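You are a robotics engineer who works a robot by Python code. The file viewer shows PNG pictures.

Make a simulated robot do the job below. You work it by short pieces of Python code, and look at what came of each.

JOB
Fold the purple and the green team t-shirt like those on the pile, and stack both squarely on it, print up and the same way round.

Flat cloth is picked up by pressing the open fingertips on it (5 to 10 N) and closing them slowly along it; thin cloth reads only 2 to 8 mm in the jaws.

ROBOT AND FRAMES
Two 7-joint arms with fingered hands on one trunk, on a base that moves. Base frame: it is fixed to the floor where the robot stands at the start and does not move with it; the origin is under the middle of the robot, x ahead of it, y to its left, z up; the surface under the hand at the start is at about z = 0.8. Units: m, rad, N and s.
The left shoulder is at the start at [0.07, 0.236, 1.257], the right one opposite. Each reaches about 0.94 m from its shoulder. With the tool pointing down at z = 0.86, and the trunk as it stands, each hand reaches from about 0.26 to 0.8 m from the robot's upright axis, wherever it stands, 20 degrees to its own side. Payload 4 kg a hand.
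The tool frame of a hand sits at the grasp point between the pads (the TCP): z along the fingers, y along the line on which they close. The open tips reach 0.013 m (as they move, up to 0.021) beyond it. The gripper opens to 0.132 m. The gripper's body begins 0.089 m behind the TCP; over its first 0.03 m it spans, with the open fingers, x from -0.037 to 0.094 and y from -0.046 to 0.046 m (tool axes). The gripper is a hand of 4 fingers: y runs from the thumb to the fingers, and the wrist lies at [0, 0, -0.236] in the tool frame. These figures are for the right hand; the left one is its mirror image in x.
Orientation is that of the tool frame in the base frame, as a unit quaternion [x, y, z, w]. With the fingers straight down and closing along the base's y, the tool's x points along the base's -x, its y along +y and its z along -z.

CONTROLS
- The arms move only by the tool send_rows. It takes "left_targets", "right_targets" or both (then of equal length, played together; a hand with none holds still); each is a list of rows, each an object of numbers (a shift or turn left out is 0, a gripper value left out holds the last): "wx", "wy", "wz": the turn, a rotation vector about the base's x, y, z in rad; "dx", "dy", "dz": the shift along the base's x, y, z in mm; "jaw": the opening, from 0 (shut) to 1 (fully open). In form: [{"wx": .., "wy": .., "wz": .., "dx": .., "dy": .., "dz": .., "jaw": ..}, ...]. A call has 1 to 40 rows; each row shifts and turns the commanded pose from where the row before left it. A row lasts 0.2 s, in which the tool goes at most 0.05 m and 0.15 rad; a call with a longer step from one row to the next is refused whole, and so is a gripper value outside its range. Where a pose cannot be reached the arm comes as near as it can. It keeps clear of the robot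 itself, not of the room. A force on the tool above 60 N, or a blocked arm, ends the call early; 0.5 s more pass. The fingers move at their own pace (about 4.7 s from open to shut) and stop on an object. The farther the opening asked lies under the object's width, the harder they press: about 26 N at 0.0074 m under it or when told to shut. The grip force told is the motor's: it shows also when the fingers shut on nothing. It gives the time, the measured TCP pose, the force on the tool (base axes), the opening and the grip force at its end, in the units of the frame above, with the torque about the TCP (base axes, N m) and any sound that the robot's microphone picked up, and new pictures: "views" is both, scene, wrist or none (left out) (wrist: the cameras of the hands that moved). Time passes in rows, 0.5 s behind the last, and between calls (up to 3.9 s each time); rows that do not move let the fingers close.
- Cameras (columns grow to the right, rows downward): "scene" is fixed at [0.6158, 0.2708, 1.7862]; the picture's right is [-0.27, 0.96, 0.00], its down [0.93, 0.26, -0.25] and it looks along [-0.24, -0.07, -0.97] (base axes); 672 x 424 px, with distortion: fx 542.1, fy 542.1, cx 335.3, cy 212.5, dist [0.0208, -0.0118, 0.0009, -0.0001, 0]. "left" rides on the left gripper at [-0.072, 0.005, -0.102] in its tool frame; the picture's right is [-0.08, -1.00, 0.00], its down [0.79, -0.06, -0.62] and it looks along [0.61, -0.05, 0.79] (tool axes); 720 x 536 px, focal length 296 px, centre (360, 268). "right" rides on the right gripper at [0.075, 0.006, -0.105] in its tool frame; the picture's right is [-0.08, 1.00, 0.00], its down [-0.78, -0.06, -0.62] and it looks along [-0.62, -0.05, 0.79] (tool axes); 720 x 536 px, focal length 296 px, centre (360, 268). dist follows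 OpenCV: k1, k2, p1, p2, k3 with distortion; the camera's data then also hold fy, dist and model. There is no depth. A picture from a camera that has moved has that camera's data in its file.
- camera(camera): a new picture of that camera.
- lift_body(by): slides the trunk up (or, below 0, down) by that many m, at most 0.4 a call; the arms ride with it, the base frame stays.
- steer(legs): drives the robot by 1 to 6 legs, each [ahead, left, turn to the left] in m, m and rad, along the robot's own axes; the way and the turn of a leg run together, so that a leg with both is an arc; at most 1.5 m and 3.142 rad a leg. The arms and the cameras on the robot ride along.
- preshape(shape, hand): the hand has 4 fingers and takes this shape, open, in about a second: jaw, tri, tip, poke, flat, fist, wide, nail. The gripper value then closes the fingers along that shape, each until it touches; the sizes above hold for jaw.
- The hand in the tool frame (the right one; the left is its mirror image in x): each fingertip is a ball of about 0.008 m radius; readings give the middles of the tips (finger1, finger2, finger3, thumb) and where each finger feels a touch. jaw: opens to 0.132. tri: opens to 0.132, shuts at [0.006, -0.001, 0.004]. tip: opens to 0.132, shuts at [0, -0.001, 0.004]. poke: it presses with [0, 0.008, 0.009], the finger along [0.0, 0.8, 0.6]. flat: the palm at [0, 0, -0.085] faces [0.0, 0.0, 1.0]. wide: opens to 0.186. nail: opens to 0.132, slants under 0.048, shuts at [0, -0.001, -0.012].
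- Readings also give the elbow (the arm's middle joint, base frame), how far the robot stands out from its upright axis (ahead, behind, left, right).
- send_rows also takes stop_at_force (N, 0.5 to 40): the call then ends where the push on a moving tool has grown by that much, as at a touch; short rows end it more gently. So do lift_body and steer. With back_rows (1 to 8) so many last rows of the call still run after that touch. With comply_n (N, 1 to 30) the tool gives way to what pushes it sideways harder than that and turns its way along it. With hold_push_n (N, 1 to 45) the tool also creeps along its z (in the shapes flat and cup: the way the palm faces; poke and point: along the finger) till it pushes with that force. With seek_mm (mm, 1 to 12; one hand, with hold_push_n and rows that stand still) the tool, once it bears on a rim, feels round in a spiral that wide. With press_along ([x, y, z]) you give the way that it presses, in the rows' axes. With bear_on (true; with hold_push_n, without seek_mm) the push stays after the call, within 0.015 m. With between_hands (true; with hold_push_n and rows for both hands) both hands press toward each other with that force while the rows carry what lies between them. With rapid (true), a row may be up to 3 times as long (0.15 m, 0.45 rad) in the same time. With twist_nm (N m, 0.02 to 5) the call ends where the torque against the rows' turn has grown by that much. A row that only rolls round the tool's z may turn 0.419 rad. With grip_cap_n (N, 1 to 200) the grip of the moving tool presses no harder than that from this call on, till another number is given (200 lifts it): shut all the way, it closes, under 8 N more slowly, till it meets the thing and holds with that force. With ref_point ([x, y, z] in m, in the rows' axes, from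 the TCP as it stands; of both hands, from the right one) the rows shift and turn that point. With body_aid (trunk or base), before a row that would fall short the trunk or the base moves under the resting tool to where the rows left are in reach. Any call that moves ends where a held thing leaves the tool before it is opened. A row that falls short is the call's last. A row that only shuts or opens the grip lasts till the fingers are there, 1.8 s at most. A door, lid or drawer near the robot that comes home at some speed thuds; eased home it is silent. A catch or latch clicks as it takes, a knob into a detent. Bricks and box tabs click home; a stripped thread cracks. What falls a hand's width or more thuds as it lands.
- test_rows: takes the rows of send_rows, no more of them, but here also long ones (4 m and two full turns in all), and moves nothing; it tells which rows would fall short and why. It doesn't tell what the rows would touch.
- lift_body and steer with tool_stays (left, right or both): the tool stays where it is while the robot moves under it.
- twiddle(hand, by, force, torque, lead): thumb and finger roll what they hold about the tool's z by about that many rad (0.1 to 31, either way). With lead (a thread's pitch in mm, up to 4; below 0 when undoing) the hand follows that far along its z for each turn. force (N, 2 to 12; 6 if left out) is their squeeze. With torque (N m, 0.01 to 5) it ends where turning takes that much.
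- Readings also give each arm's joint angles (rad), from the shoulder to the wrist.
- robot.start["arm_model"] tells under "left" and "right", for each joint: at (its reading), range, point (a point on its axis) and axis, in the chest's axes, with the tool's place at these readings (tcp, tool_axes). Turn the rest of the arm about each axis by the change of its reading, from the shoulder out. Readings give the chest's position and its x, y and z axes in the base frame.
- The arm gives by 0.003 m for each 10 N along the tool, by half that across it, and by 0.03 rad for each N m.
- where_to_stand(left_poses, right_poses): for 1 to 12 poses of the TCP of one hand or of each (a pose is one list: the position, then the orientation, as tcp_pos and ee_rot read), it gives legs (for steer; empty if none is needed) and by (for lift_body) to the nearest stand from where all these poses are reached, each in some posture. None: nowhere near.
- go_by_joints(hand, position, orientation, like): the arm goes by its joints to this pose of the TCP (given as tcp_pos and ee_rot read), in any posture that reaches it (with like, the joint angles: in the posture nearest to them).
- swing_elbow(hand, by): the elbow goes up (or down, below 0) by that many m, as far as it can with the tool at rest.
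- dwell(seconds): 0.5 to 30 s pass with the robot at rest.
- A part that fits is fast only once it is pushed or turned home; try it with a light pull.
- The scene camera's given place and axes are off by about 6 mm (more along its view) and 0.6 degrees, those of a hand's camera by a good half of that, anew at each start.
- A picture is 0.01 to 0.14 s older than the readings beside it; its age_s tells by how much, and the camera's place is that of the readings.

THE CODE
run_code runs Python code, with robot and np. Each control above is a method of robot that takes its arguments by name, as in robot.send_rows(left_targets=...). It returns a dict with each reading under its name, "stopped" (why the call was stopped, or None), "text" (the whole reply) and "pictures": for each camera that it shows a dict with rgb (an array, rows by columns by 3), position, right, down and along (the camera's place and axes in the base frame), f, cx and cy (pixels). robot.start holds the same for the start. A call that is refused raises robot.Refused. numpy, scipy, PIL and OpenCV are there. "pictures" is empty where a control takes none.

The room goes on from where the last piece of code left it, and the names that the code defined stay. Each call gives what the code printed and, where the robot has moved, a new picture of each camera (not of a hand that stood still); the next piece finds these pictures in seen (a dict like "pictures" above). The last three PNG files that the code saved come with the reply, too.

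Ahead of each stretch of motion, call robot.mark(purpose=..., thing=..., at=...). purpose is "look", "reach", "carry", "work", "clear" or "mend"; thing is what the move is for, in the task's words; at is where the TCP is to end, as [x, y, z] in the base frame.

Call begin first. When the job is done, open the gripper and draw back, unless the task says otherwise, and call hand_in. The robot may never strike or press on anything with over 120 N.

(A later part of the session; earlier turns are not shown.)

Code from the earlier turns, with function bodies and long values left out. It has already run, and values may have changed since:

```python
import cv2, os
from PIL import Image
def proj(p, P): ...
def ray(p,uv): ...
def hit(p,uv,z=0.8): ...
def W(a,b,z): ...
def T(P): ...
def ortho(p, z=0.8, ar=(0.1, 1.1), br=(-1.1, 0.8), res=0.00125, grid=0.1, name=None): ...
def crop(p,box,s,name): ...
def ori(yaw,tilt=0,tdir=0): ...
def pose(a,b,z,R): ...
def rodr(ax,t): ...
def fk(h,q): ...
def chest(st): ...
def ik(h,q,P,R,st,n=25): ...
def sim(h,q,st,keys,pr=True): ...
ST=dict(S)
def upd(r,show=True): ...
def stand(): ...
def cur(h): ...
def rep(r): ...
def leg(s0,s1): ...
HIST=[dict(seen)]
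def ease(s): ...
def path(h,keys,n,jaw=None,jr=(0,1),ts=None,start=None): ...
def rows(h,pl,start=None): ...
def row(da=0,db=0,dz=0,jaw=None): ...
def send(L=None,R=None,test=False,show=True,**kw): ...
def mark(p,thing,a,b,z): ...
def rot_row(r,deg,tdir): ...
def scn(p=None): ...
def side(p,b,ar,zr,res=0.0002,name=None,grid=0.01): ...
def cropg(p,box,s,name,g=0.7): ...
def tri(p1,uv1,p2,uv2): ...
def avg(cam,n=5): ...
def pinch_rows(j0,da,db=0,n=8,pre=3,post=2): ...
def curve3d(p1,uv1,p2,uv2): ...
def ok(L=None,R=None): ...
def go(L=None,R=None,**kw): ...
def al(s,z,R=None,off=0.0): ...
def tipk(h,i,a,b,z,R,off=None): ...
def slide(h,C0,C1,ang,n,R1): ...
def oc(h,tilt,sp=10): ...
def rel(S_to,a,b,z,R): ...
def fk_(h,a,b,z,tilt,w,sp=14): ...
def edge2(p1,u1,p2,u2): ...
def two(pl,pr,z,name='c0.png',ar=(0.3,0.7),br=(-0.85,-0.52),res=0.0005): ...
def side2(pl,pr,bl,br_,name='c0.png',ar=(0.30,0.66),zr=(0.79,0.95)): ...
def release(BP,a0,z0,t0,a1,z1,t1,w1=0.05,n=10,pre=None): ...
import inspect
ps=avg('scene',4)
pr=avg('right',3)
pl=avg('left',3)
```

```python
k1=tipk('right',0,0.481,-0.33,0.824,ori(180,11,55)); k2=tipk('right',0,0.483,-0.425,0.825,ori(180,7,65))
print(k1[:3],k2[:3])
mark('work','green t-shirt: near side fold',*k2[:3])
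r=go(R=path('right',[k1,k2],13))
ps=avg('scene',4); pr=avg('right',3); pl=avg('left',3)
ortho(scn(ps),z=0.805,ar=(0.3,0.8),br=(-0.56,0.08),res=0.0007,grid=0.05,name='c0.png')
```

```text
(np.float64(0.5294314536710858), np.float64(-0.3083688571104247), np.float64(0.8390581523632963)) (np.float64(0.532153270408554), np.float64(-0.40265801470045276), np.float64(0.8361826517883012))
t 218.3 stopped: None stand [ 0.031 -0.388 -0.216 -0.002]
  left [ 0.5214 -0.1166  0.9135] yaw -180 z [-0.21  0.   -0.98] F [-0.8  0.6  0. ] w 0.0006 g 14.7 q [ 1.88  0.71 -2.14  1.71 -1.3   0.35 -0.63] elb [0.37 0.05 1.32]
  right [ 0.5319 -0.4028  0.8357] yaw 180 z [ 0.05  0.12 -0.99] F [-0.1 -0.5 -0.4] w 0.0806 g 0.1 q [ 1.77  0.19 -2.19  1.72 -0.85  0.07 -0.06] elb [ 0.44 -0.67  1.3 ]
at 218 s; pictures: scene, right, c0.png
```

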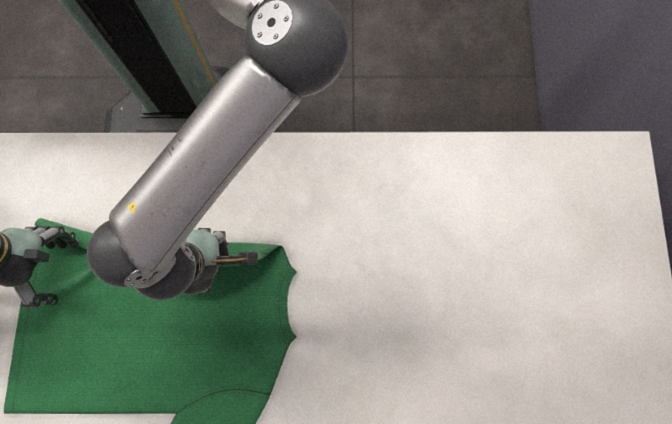

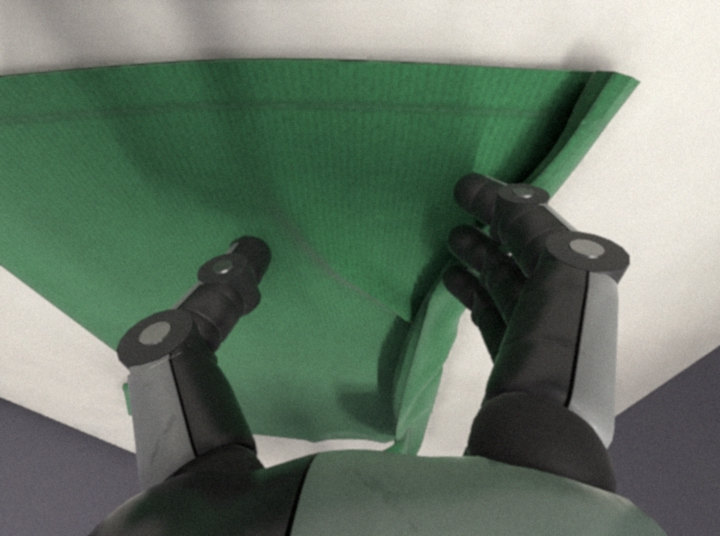

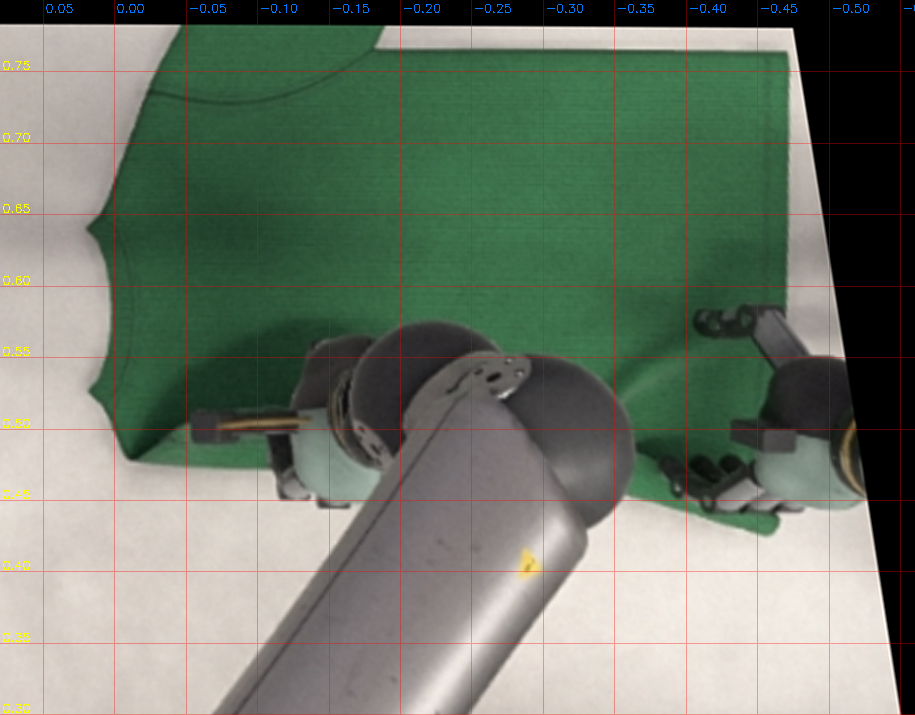

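```python
pr=avg('right',6); pl=avg('left',6)
PR1,PL1,PS1=pr,pl,ps
cropg(pr,(230,30,700,480),2.4,'c0.png')
cropg(pl,(270,270,560,480),4,'c1.png')
ortho(pr,z=0.808,ar=(0.38,0.68),br=(-0.52,-0.15),res=0.0004,grid=0.02,name='c2.png')
```

```text
at 218 s; pictures: c0.png, c1.png, c2.png
```

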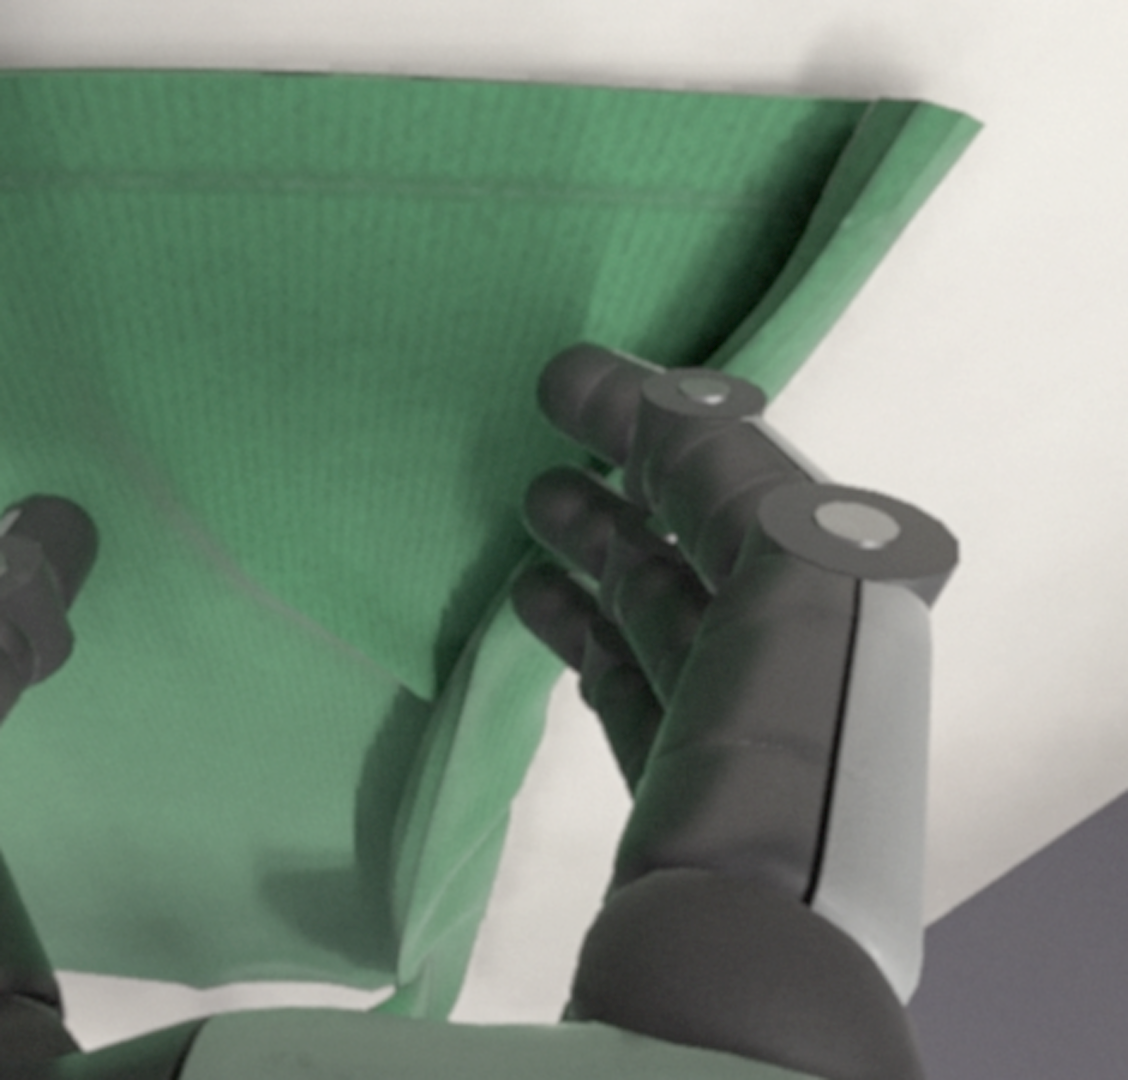

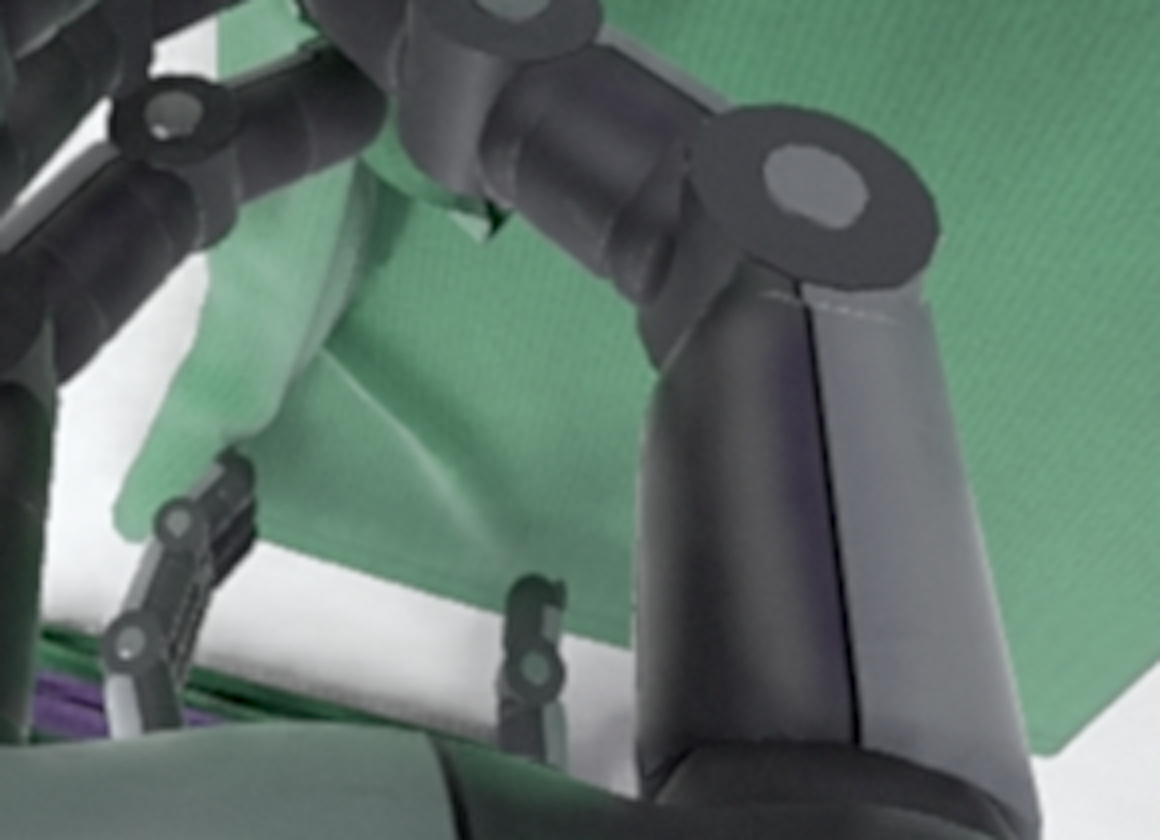

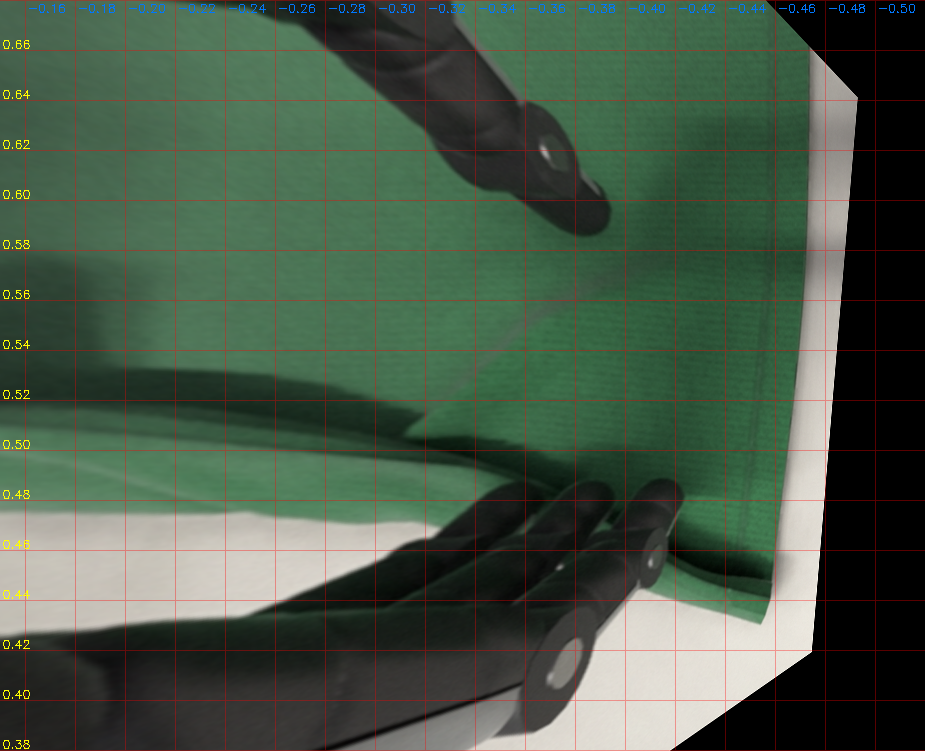

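```python
ps=avg('scene',10); PS1=ps
cropg(ps,(10,195,110,275),10,'c0.png')
for u in [(595.8,70.4),(613.5,71.5),(639.5,81.5),(565,135),(523,182),(553,195),(432,287),(410,325),(398,370),(460,315),(442,365)]:
    print(u,[T(hit(pr,u,z))[:2].round(3).tolist() for z in (0.806,0.815,0.825,0.835,0.845)])
for u in [(270+115/4,270+515/4),(270+140/4,270+540/4),(270+275/4,270+418/4),(270+235/4,270+438/4),(270+320/4,270+340/4),(270+195/4,270+345/4)]:
    print('L',u,[T(hit(pl,u,z))[:2].round(3).tolist() for z in (0.806,0.815,0.825,0.835,0.845)])
print(T(pr['position']),T(pl['position']))
```

```text
(595.8, 70.4) [[0.446, -0.458], [0.451, -0.46], [0.457, -0.463], [0.463, -0.465], [0.469, -0.468]]
(613.5, 71.5) [[0.439, -0.457], [0.445, -0.46], [0.452, -0.462], [0.458, -0.465], [0.465, -0.467]]
(639.5, 81.5) [[0.429, -0.454], [0.436, -0.456], [0.443, -0.459], [0.45, -0.462], [0.458, -0.465]]
(565, 135) [[0.447, -0.436], [0.453, -0.44], [0.459, -0.444], [0.464, -0.448], [0.47, -0.453]]
(523, 182) [[0.458, -0.416], [0.462, -0.421], [0.467, -0.427], [0.472, -0.433], [0.477, -0.439]]
(553, 195) [[0.442, -0.409], [0.448, -0.414], [0.454, -0.421], [0.46, -0.427], [0.467, -0.434]]
(432, 287) [[0.492, -0.346], [0.494, -0.356], [0.497, -0.367], [0.499, -0.379], [0.501, -0.39]]
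(410, 325) [[0.505, -0.304], [0.506, -0.317], [0.507, -0.332], [0.508, -0.347], [0.51, -0.362]]
(398, 370) [[0.513, -0.233], [0.514, -0.252], [0.514, -0.272], [0.515, -0.293], [0.515, -0.313]]
(460, 315) [[0.471, -0.315], [0.474, -0.328], [0.478, -0.342], [0.482, -0.356], [0.486, -0.37]]
(442, 365) [[0.475, -0.242], [0.478, -0.26], [0.482, -0.28], [0.486, -0.3], [0.489, -0.319]]
L (298.75, 398.75) [[0.435, -0.469], [0.439, -0.45], [0.444, -0.43], [0.449, -0.409], [0.454, -0.389]]
L (305.0, 405.0) [[0.444, -0.483], [0.448, -0.464], [0.452, -0.442], [0.457, -0.421], [0.461, -0.4]]
L (338.75, 374.5) [[0.492, -0.382], [0.494, -0.367], [0.496, -0.351], [0.499, -0.335], [0.501, -0.318]]
L (328.75, 379.5) [[0.479, -0.399], [0.482, -0.383], [0.485, -0.366], [0.488, -0.349], [0.49, -0.332]]
L (350.0, 355.0) [[0.504, -0.337], [0.506, -0.324], [0.507, -0.31], [0.509, -0.296], [0.511, -0.282]]
L (318.75, 356.25) [[0.466, -0.353], [0.469, -0.34], [0.473, -0.325], [0.476, -0.31], [0.479, -0.295]]
[ 0.52058946 -0.4891264   0.9311    ] [ 0.53739761 -0.04336102  1.0138    ]
at 218 s; pictures: c0.png
```

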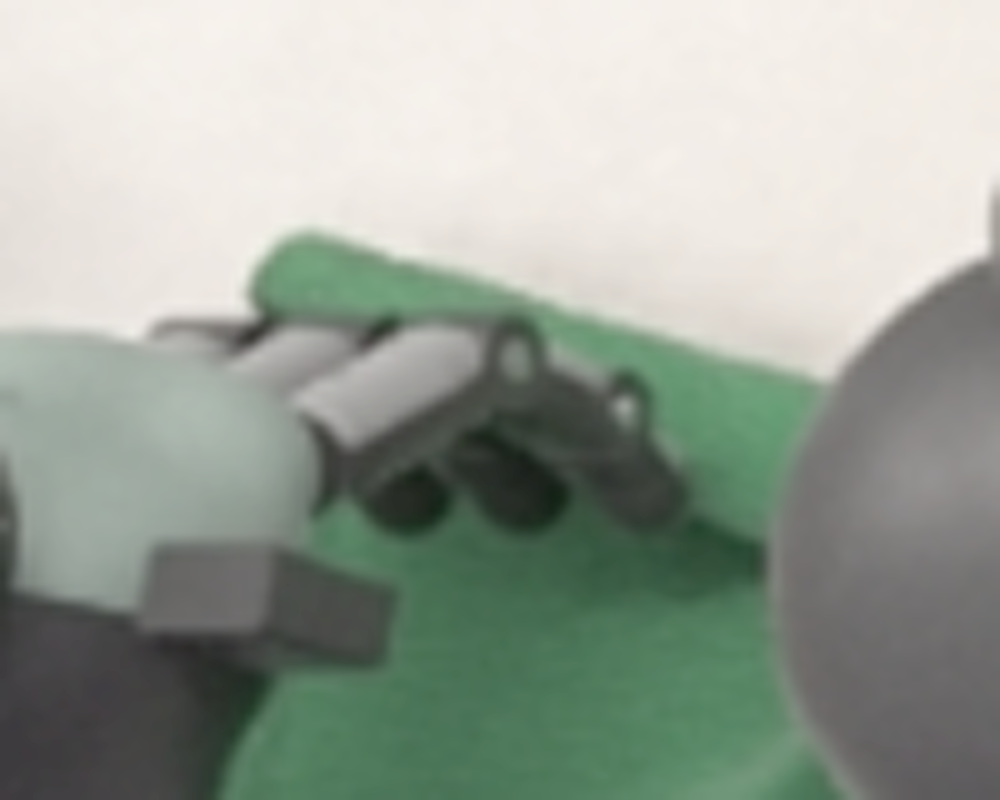

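```python
R1=ori(166,7,166)
mark('reach','green t-shirt: near hem corner',0.452,-0.428,0.8255)
pth=path('right',[(0.528,-0.406,0.853,ori(178,5,80)),(0.492,-0.417,0.860,ori(172,5,140)),(0.457,-0.427,0.850,R1),(0.452,-0.428,0.8255,R1)],11,jaw=0.42)
r=go(R=pth)
pr=avg('right',5); pl=avg('left',5); ps=avg('scene',5)
cropg(pr,(200,60,600,420),2.6,'c0.png')
cropg(pl,(250,290,450,460),5,'c1.png')
P,R=cur('right'); print([T(P+R.apply(t)).round(4) for t in ST['right_fingertips']])
```

```text
t 220.9 stopped: None stand [ 0.031 -0.388 -0.216  0.001]
  left [ 0.5215 -0.1164  0.9134] yaw -180 z [-0.21  0.   -0.98] F [-0.6  0.4  0.2] w 0.0006 g 14.9 q [ 1.87  0.71 -2.14  1.7  -1.3   0.35 -0.63] elb [0.37 0.05 1.32]
  right [ 0.4527 -0.4285  0.8247] yaw 166 z [-0.12  0.02 -0.99] F [-0.1 -0.2  0.3] w 0.0556 g 0.1 q [ 1.72  0.21 -2.16  1.82 -0.97  0.12  0.24] elb [ 0.44 -0.67  1.29]
[array([ 0.4122, -0.4421,  0.8243]), array([ 0.4172, -0.4201,  0.8241]), array([ 0.4227, -0.3978,  0.8235]), array([ 0.4875, -0.4367,  0.8177])]
at 221 s; pictures: scene, right, c0.png, c1.png
```

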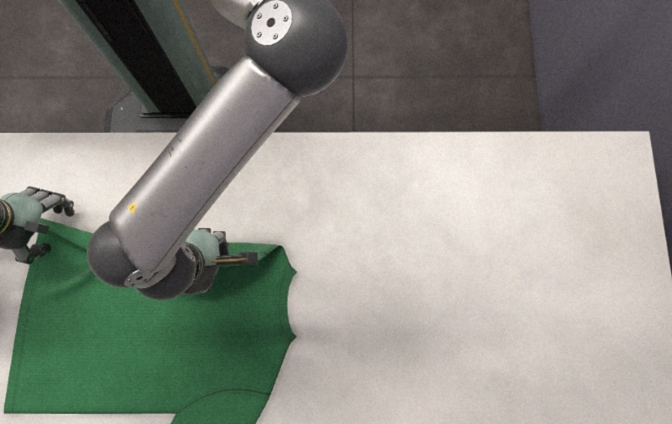

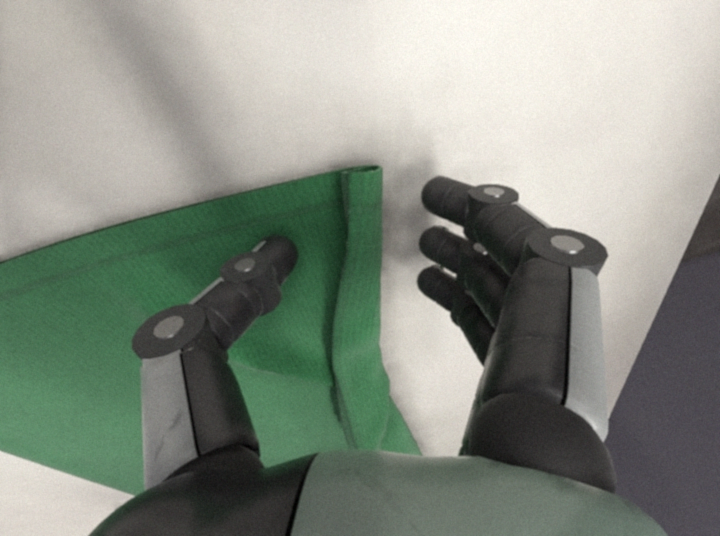

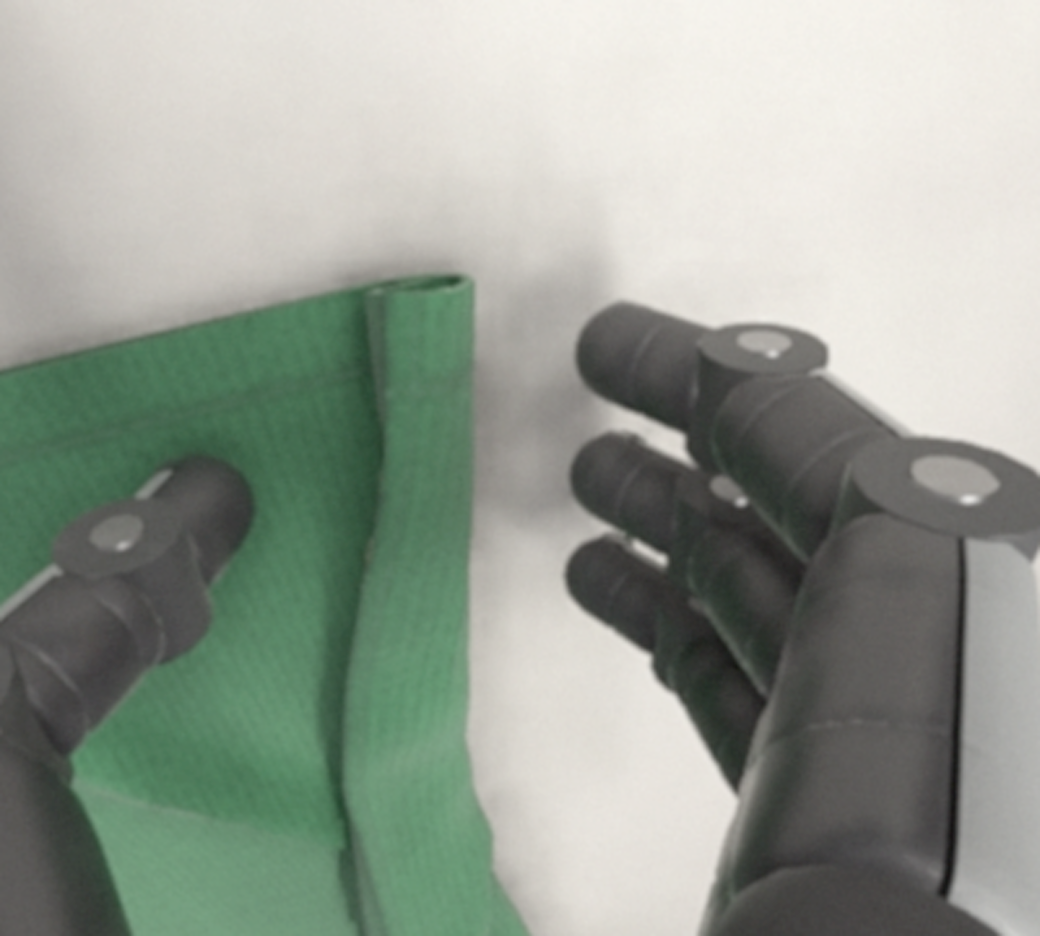

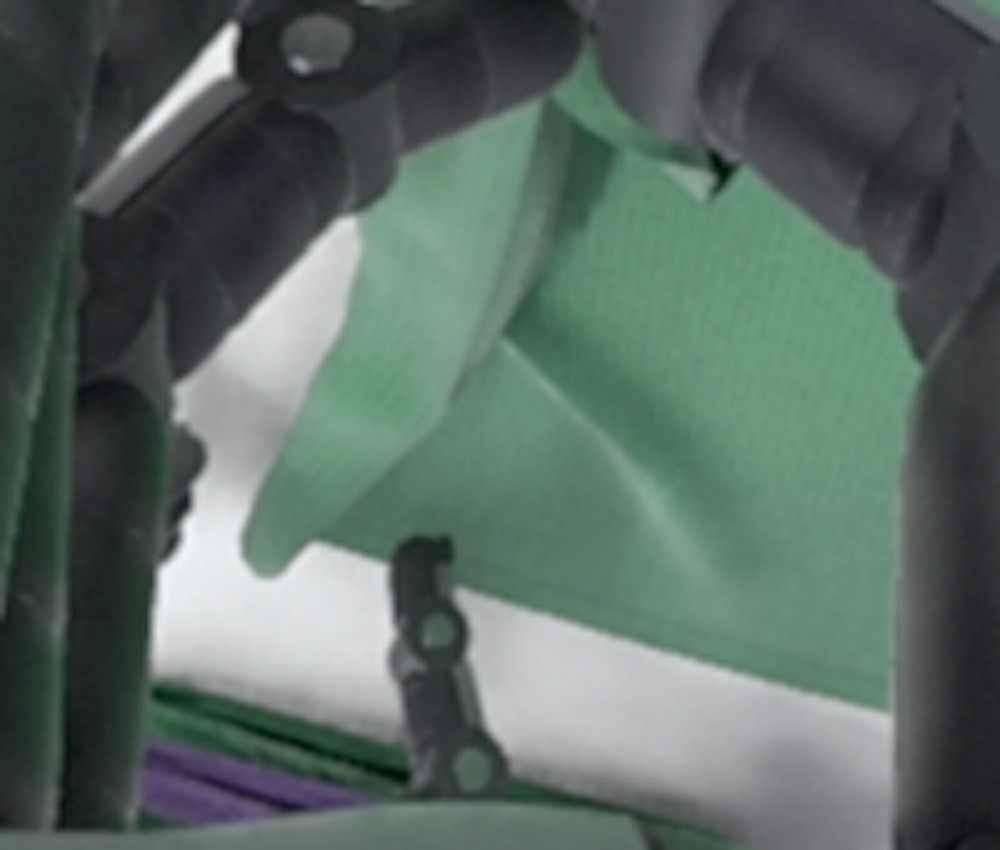

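```python
n=9
rws=[row(da=-0.010/n,db=0.0025/n,dz=(-0.002 if i==0 else -0.0003),jaw=0.42*(1-(i+1)/n)) for i in range(n)]+[row(jaw=0)]*2
mark('reach','green t-shirt: near hem corner',0.442,-0.426,0.8205)
r=send(R=rws,grip_cap_n=15)
pr=avg('right',5); pl=avg('left',5); ps=avg('scene',5)
cropg(pr,(200,100,520,400),3.2,'c0.png')
cropg(pl,(250,290,450,460),5,'c1.png')
P,R=cur('right'); print([T(P+R.apply(t)).round(4) for t in ST['right_fingertips']]); print(r['text'][-900:])
```

```text
t 223.6 stopped: None stand [ 0.031 -0.388 -0.216  0.001]
  left [ 0.5214 -0.1164  0.9135] yaw -180 z [-0.21  0.   -0.98] F [-0.7  0.6  0.2] w 0.0006 g 15.0 q [ 1.87  0.71 -2.14  1.7  -1.3   0.35 -0.63] elb [0.37 0.05 1.32]
  right [ 0.4433 -0.4255  0.8214] yaw 166 z [-0.12  0.02 -0.99] F [-0.1 -0.1  0.7] w 0.0 g 2.4 q [ 1.71  0.2  -2.15  1.84 -0.97  0.1   0.26] elb [ 0.44 -0.67  1.29]
[array([ 0.4331, -0.4464,  0.8173]), array([ 0.4348, -0.4237,  0.8155]), array([ 0.4431, -0.4017,  0.8167]), array([ 0.4524, -0.4274,  0.8155])]
1.874, 0.707, -2.143, 1.705, -1.299, 0.347, -0.632]
left_elbow: [0.3451, 0.151, 1.3249]
right_tcp_pos: [0.5424, -0.2887, 0.8214]
right_ee_rot: [0.719, -0.692, -0.04, 0.044]
right_wrist_force: [-0.1, -0.1, 0.7]
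right_mean force: [0.04, -0.18, 0.44]
right_wrist_torque: [0.02, -0.02, 0.0]
right_width: 0.0
right_grasp_force: 2.4
right_shape: jaw
right_fingertips: [[0.0227, 0.0045, 0.0047], [0.0002, 0.0079, 0.0069], [-0.0231, 0.0052, 0.0053], [-0.0003, -0.0099, 0.0048]]
right_joint angles: [1.71, 0.204, -2.155, 1.843, -0.972, 0.103, 0.26]
right_elbow: [0.608, -0.525, 1.2879]
right joints allow a turn about the tool's z of: [2.793, -3.491]
trunk travel left (down, up): [-0.735, 0.205]
robot x, y, heading: [0.1358, -0.3649, 0.272]
stands out: [0.6, 0.29, 0.52, 0.35]
chest position: [0.1379, -0.3642, 1.257]
chest axes: [[0.9629, 0.2697, -0.0039], [-0.2697, 0.963, -0.0009], [0.0035, 0.0019, 1.0]]
at 224 s; pictures: scene, right, c0.png, c1.png
```

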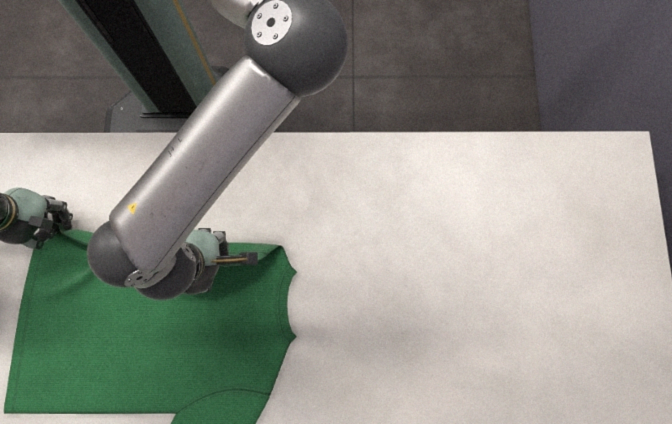

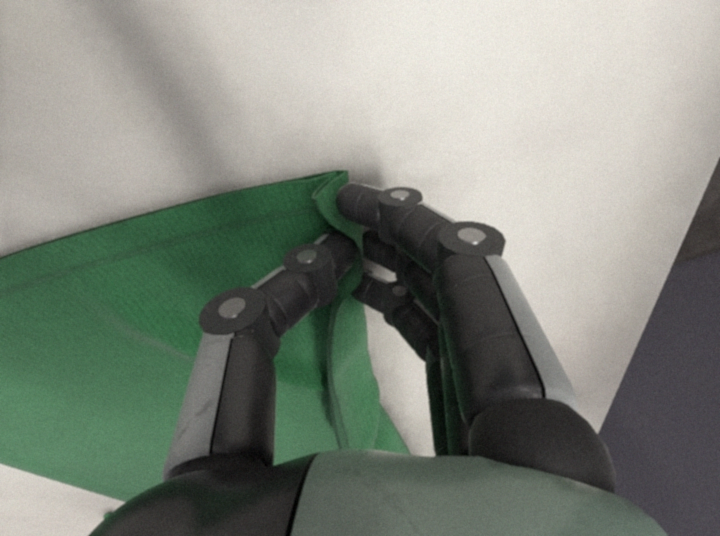

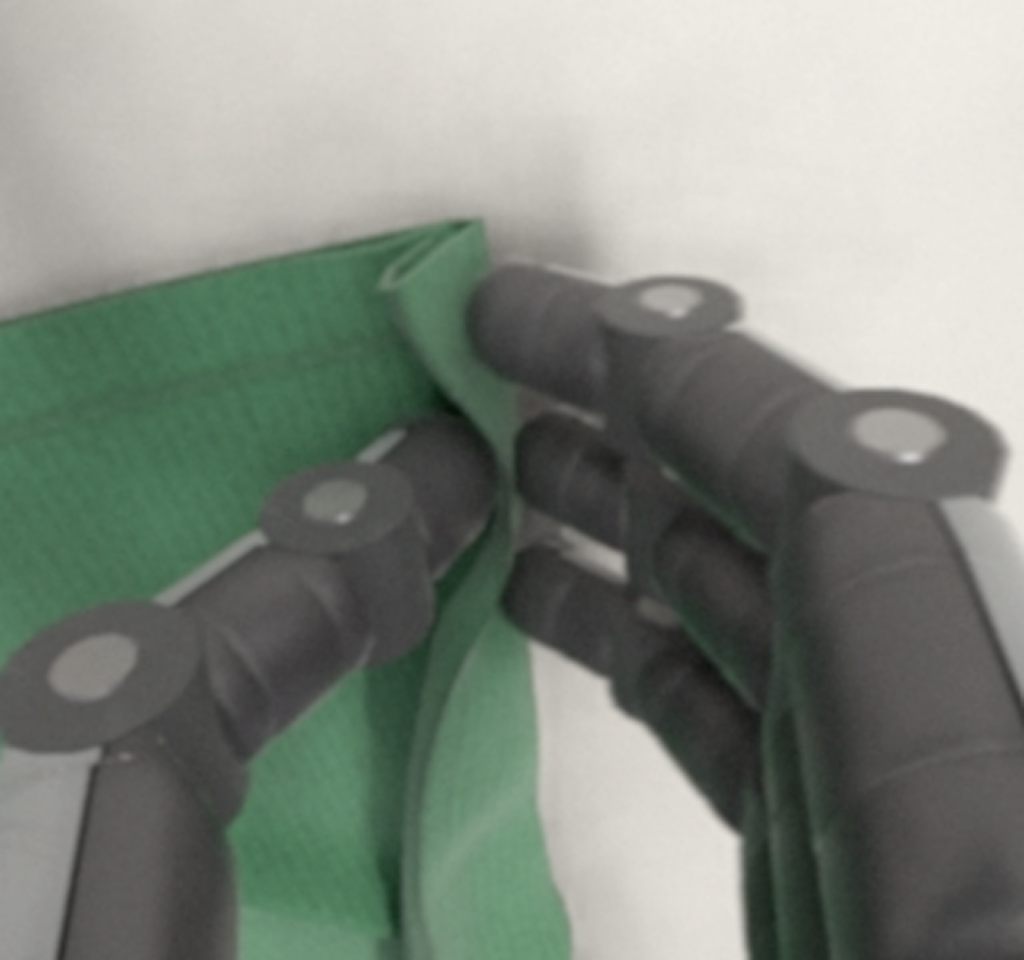

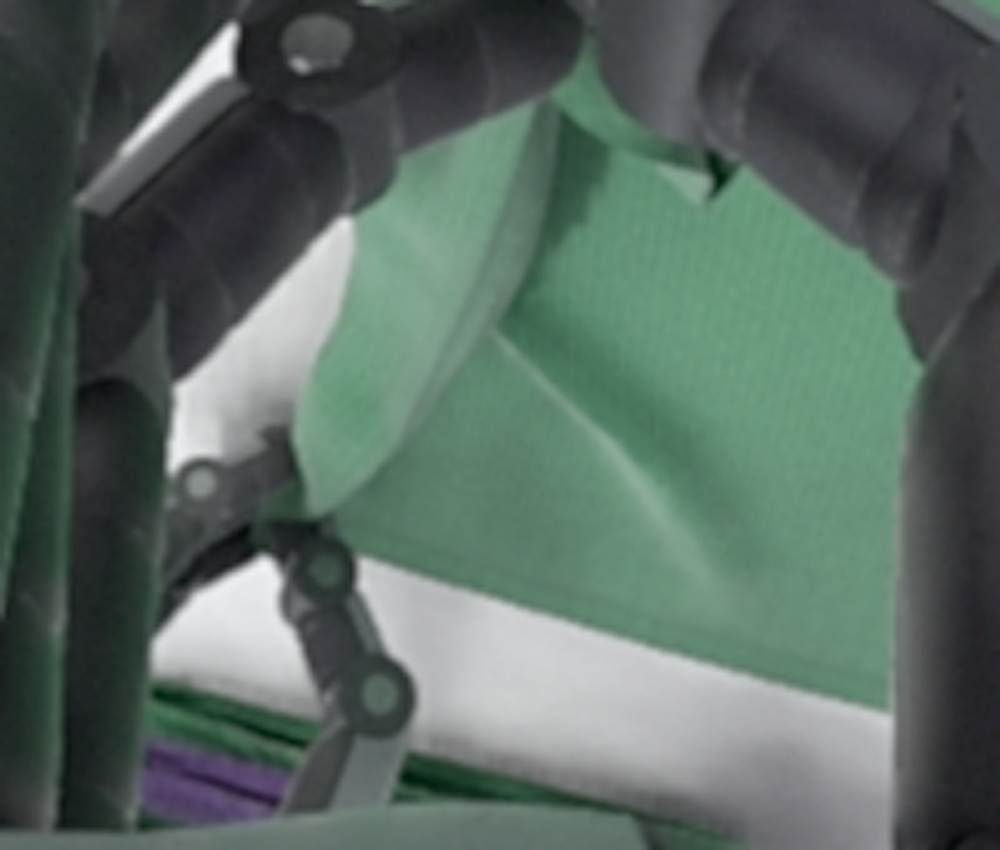

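```python
n=14
pR=path('right',[(0.462,-0.430,0.846,ori(172,9,175)),(0.492,-0.436,0.852,ori(178,13,180)),(0.518,-0.440,0.834,ori(180,18,180))],n)
pL=path('left',[(0.556,-0.117,0.888,ori(180,17,180)),(0.585,-0.118,0.840,ori(180,22,180))],n)
mark('work','green t-shirt: near side fold',0.518,-0.440,0.834)
L=[row()]*2+rows('left',pL); Rr=[row(jaw=0)]*2+rows('right',pR)
r=go(L,Rr)
pr=avg('right',5); pl=avg('left',5); ps=avg('scene',5)
ortho(scn(ps),z=0.808,ar=(0.38,0.8),br=(-0.52,0.06),res=0.0006,grid=0.05,name='c0.png')
print(ST['right_fingertips'])
```

```text
t 228.3 stopped: None stand [ 0.031 -0.388 -0.216  0.   ]
  left [ 0.5849 -0.1177  0.8396] yaw 180 z [-0.37 -0.01 -0.93] F [-0.3  0.6  0.5] w 0.0 g 14.9 q [ 1.65  0.35 -2.29  1.02 -1.32  0.65 -0.98] elb [ 0.43 -0.06  1.26]
  right [ 0.5187 -0.4402  0.8335] yaw 180 z [-0.31  0.   -0.95] F [0.  0.1 1. ] w 0.0 g 15.3 q [ 1.71  0.1  -2.22  1.39 -1.05  0.54 -0.28] elb [ 0.44 -0.64  1.29]
[[0.0232, -0.0065, 0.0012], [-0.0006, 0.0109, 0.0085], [-0.0237, -0.0052, 0.0023], [-0.0002, -0.0053, 0.0034]]
at 228 s; pictures: scene, right, left, c0.png
```

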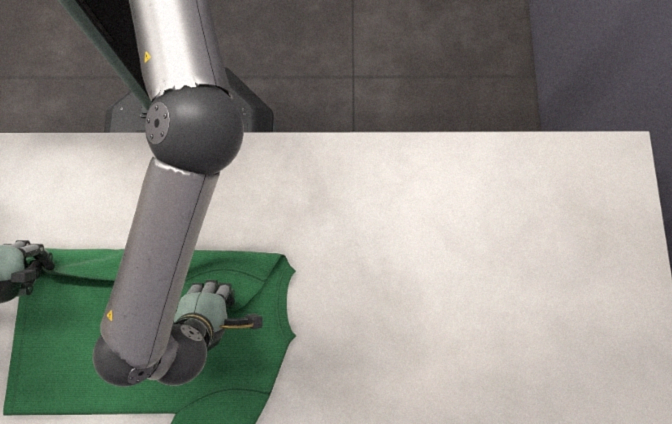

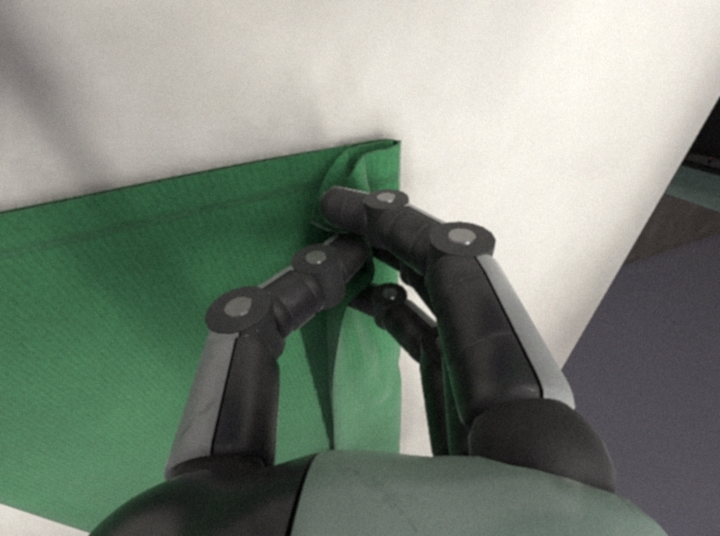

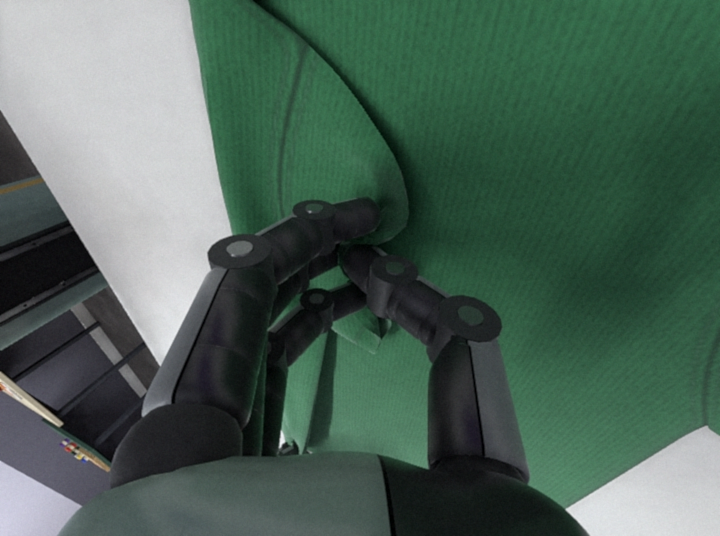

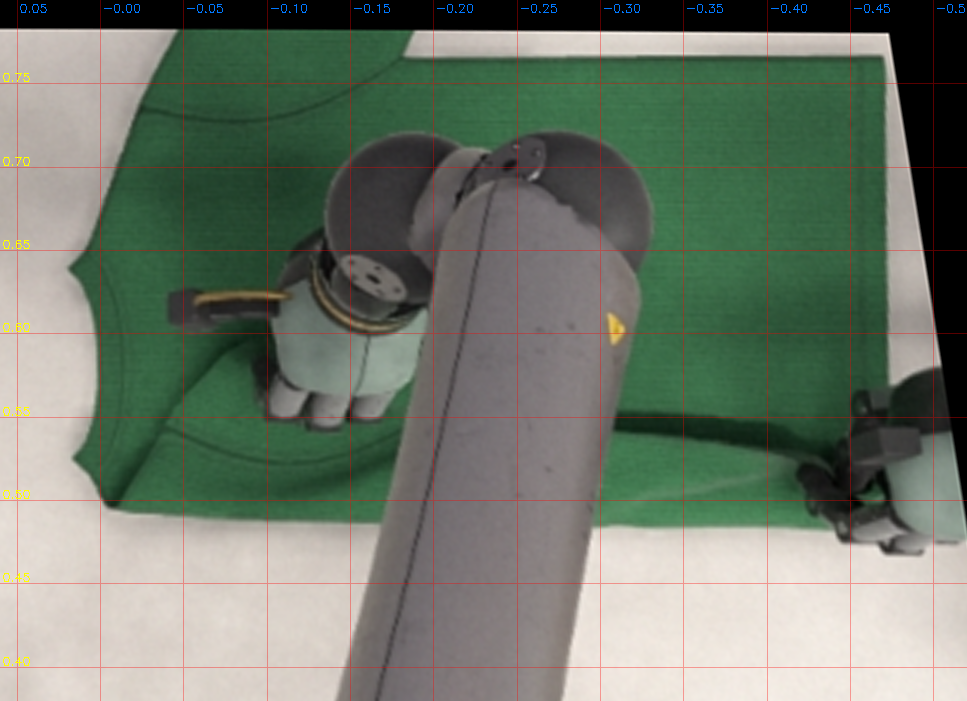

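```python
cropg(pr,(260,110,460,460),3.0,'c0.png',g=0.6)
cropg(pl,(240,120,460,400),3.6,'c1.png',g=0.6)
for h in ['left','right']:
    P,R=cur(h); print(h,[T(P+R.apply(t)).round(4) for t in ST[h+'_fingertips']])
for u in [(399,141),(400,190),(400,400),(200,178),(0,212)]: print(u,T(hit(pr,u,0.808)).round(4))
```

```text
left [array([ 0.5852, -0.0944,  0.8372]), array([ 0.5703, -0.1179,  0.8383]), array([ 0.5853, -0.1404,  0.8369]), array([ 0.5875, -0.1178,  0.8378])]
right [array([ 0.5244, -0.4634,  0.8304]), array([ 0.5058, -0.4395,  0.8288]), array([ 0.5231, -0.4165,  0.8297]), array([ 0.5227, -0.44  ,  0.8286])]
(399, 141) [ 0.4882 -0.4761  0.808 ]
(400, 190) [ 0.4877 -0.453   0.808 ]
(400, 400) [ 0.4878 -0.2495  0.808 ]
(200, 178) [ 0.5725 -0.476   0.808 ]
(0, 212) [ 0.638  -0.4769  0.808 ]
at 228 s; pictures: c0.png, c1.png
```

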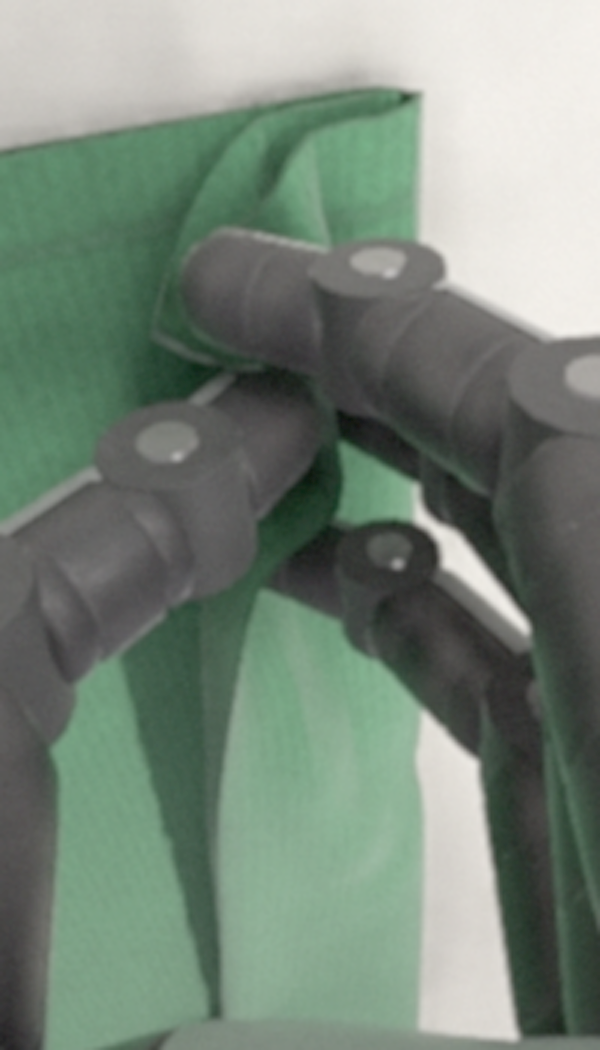

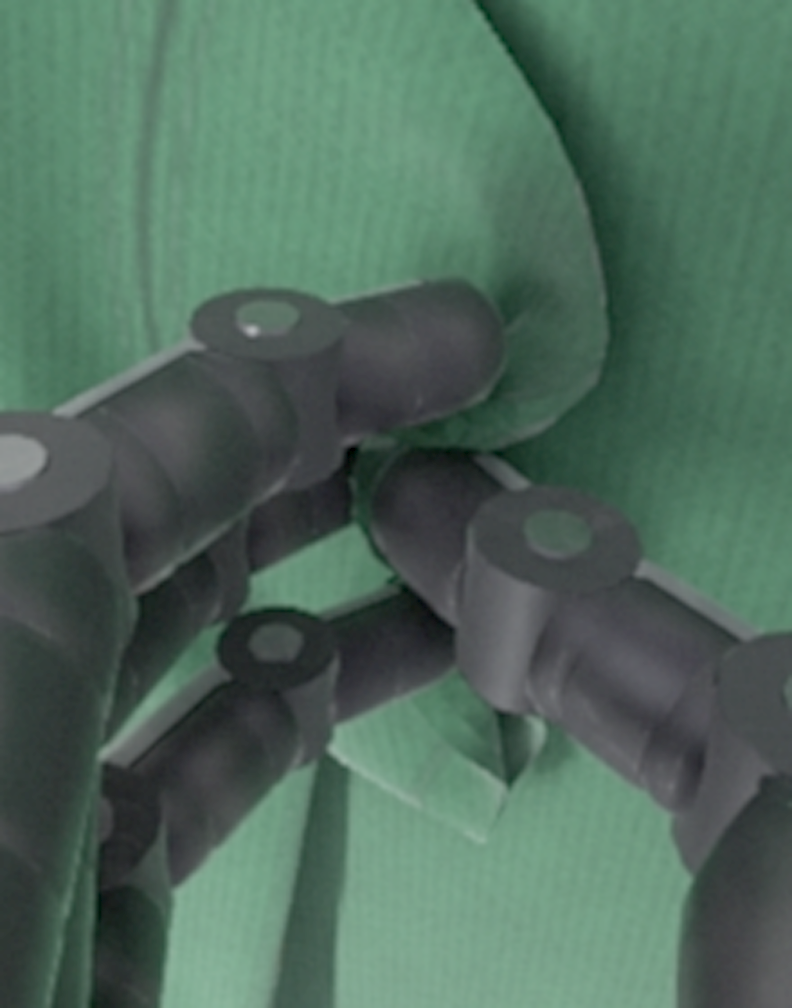

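```python
n=9
kR=tipk('right',1,0.506,-0.440,0.828,ori(180,10,0),off=[0,0.008+0.02,0.005])
kL=tipk('left',1,0.562,-0.118,0.840,ori(180,10,180),off=[0,0.008+0.022,0.005])
pR=path('right',[(0.517,-0.440,0.834,ori(180,4,0)),kR],n,ts=[0,0.5,1]); pL=path('left',[(0.585,-0.118,0.839,ori(180,18,180)),kL],n,ts=[0,0.4,1])
jR=[None,None,None,0.05,0.11,0.18,0.25,0.3,0.3]; jL=[None,None,0.04,0.09,0.15,0.22,0.28,0.33,0.33]
pR=[(p,r_,j) for (p,r_,_),j in zip(pR,jR)]; pL=[(p,r_,j) for (p,r_,_),j in zip(pL,jL)]
mark('clear','green t-shirt: near side',*kR[:3])
r=go(pL,pR)
pr=avg('right',5); pl=avg('left',5); ps=avg('scene',5)
ortho(scn(ps),z=0.808,ar=(0.38,0.8),br=(-0.52,0.06),res=0.0006,grid=0.05,name='c0.png')
cropg(pr,(220,110,480,460),3.0,'c1.png',g=0.6)
cropg(pl,(220,100,480,420),3.2,'c2.png',g=0.6)
```

```text
t 230.8 stopped: None stand [ 0.031 -0.388 -0.216  0.   ]
  left [ 0.592  -0.1188  0.8398] yaw 180 z [-0.17  0.   -0.98] F [-0.6  0.8  0.3] w 0.0422 g 0.1 q [ 1.7   0.53 -2.18  1.33 -1.19  0.35 -0.78] elb [ 0.41 -0.    1.28]
  right [ 0.5322 -0.4398  0.838 ] yaw 180 z [ 0.17 -0.   -0.99] F [-0.2 -0.1 -0.2] w 0.0378 g 0.0 q [ 1.78  0.2  -2.19  1.82 -0.96 -0.11 -0.  ] elb [ 0.44 -0.67  1.31]
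at 231 s; pictures: scene, right, left, c0.png, c1.png, c2.png
```

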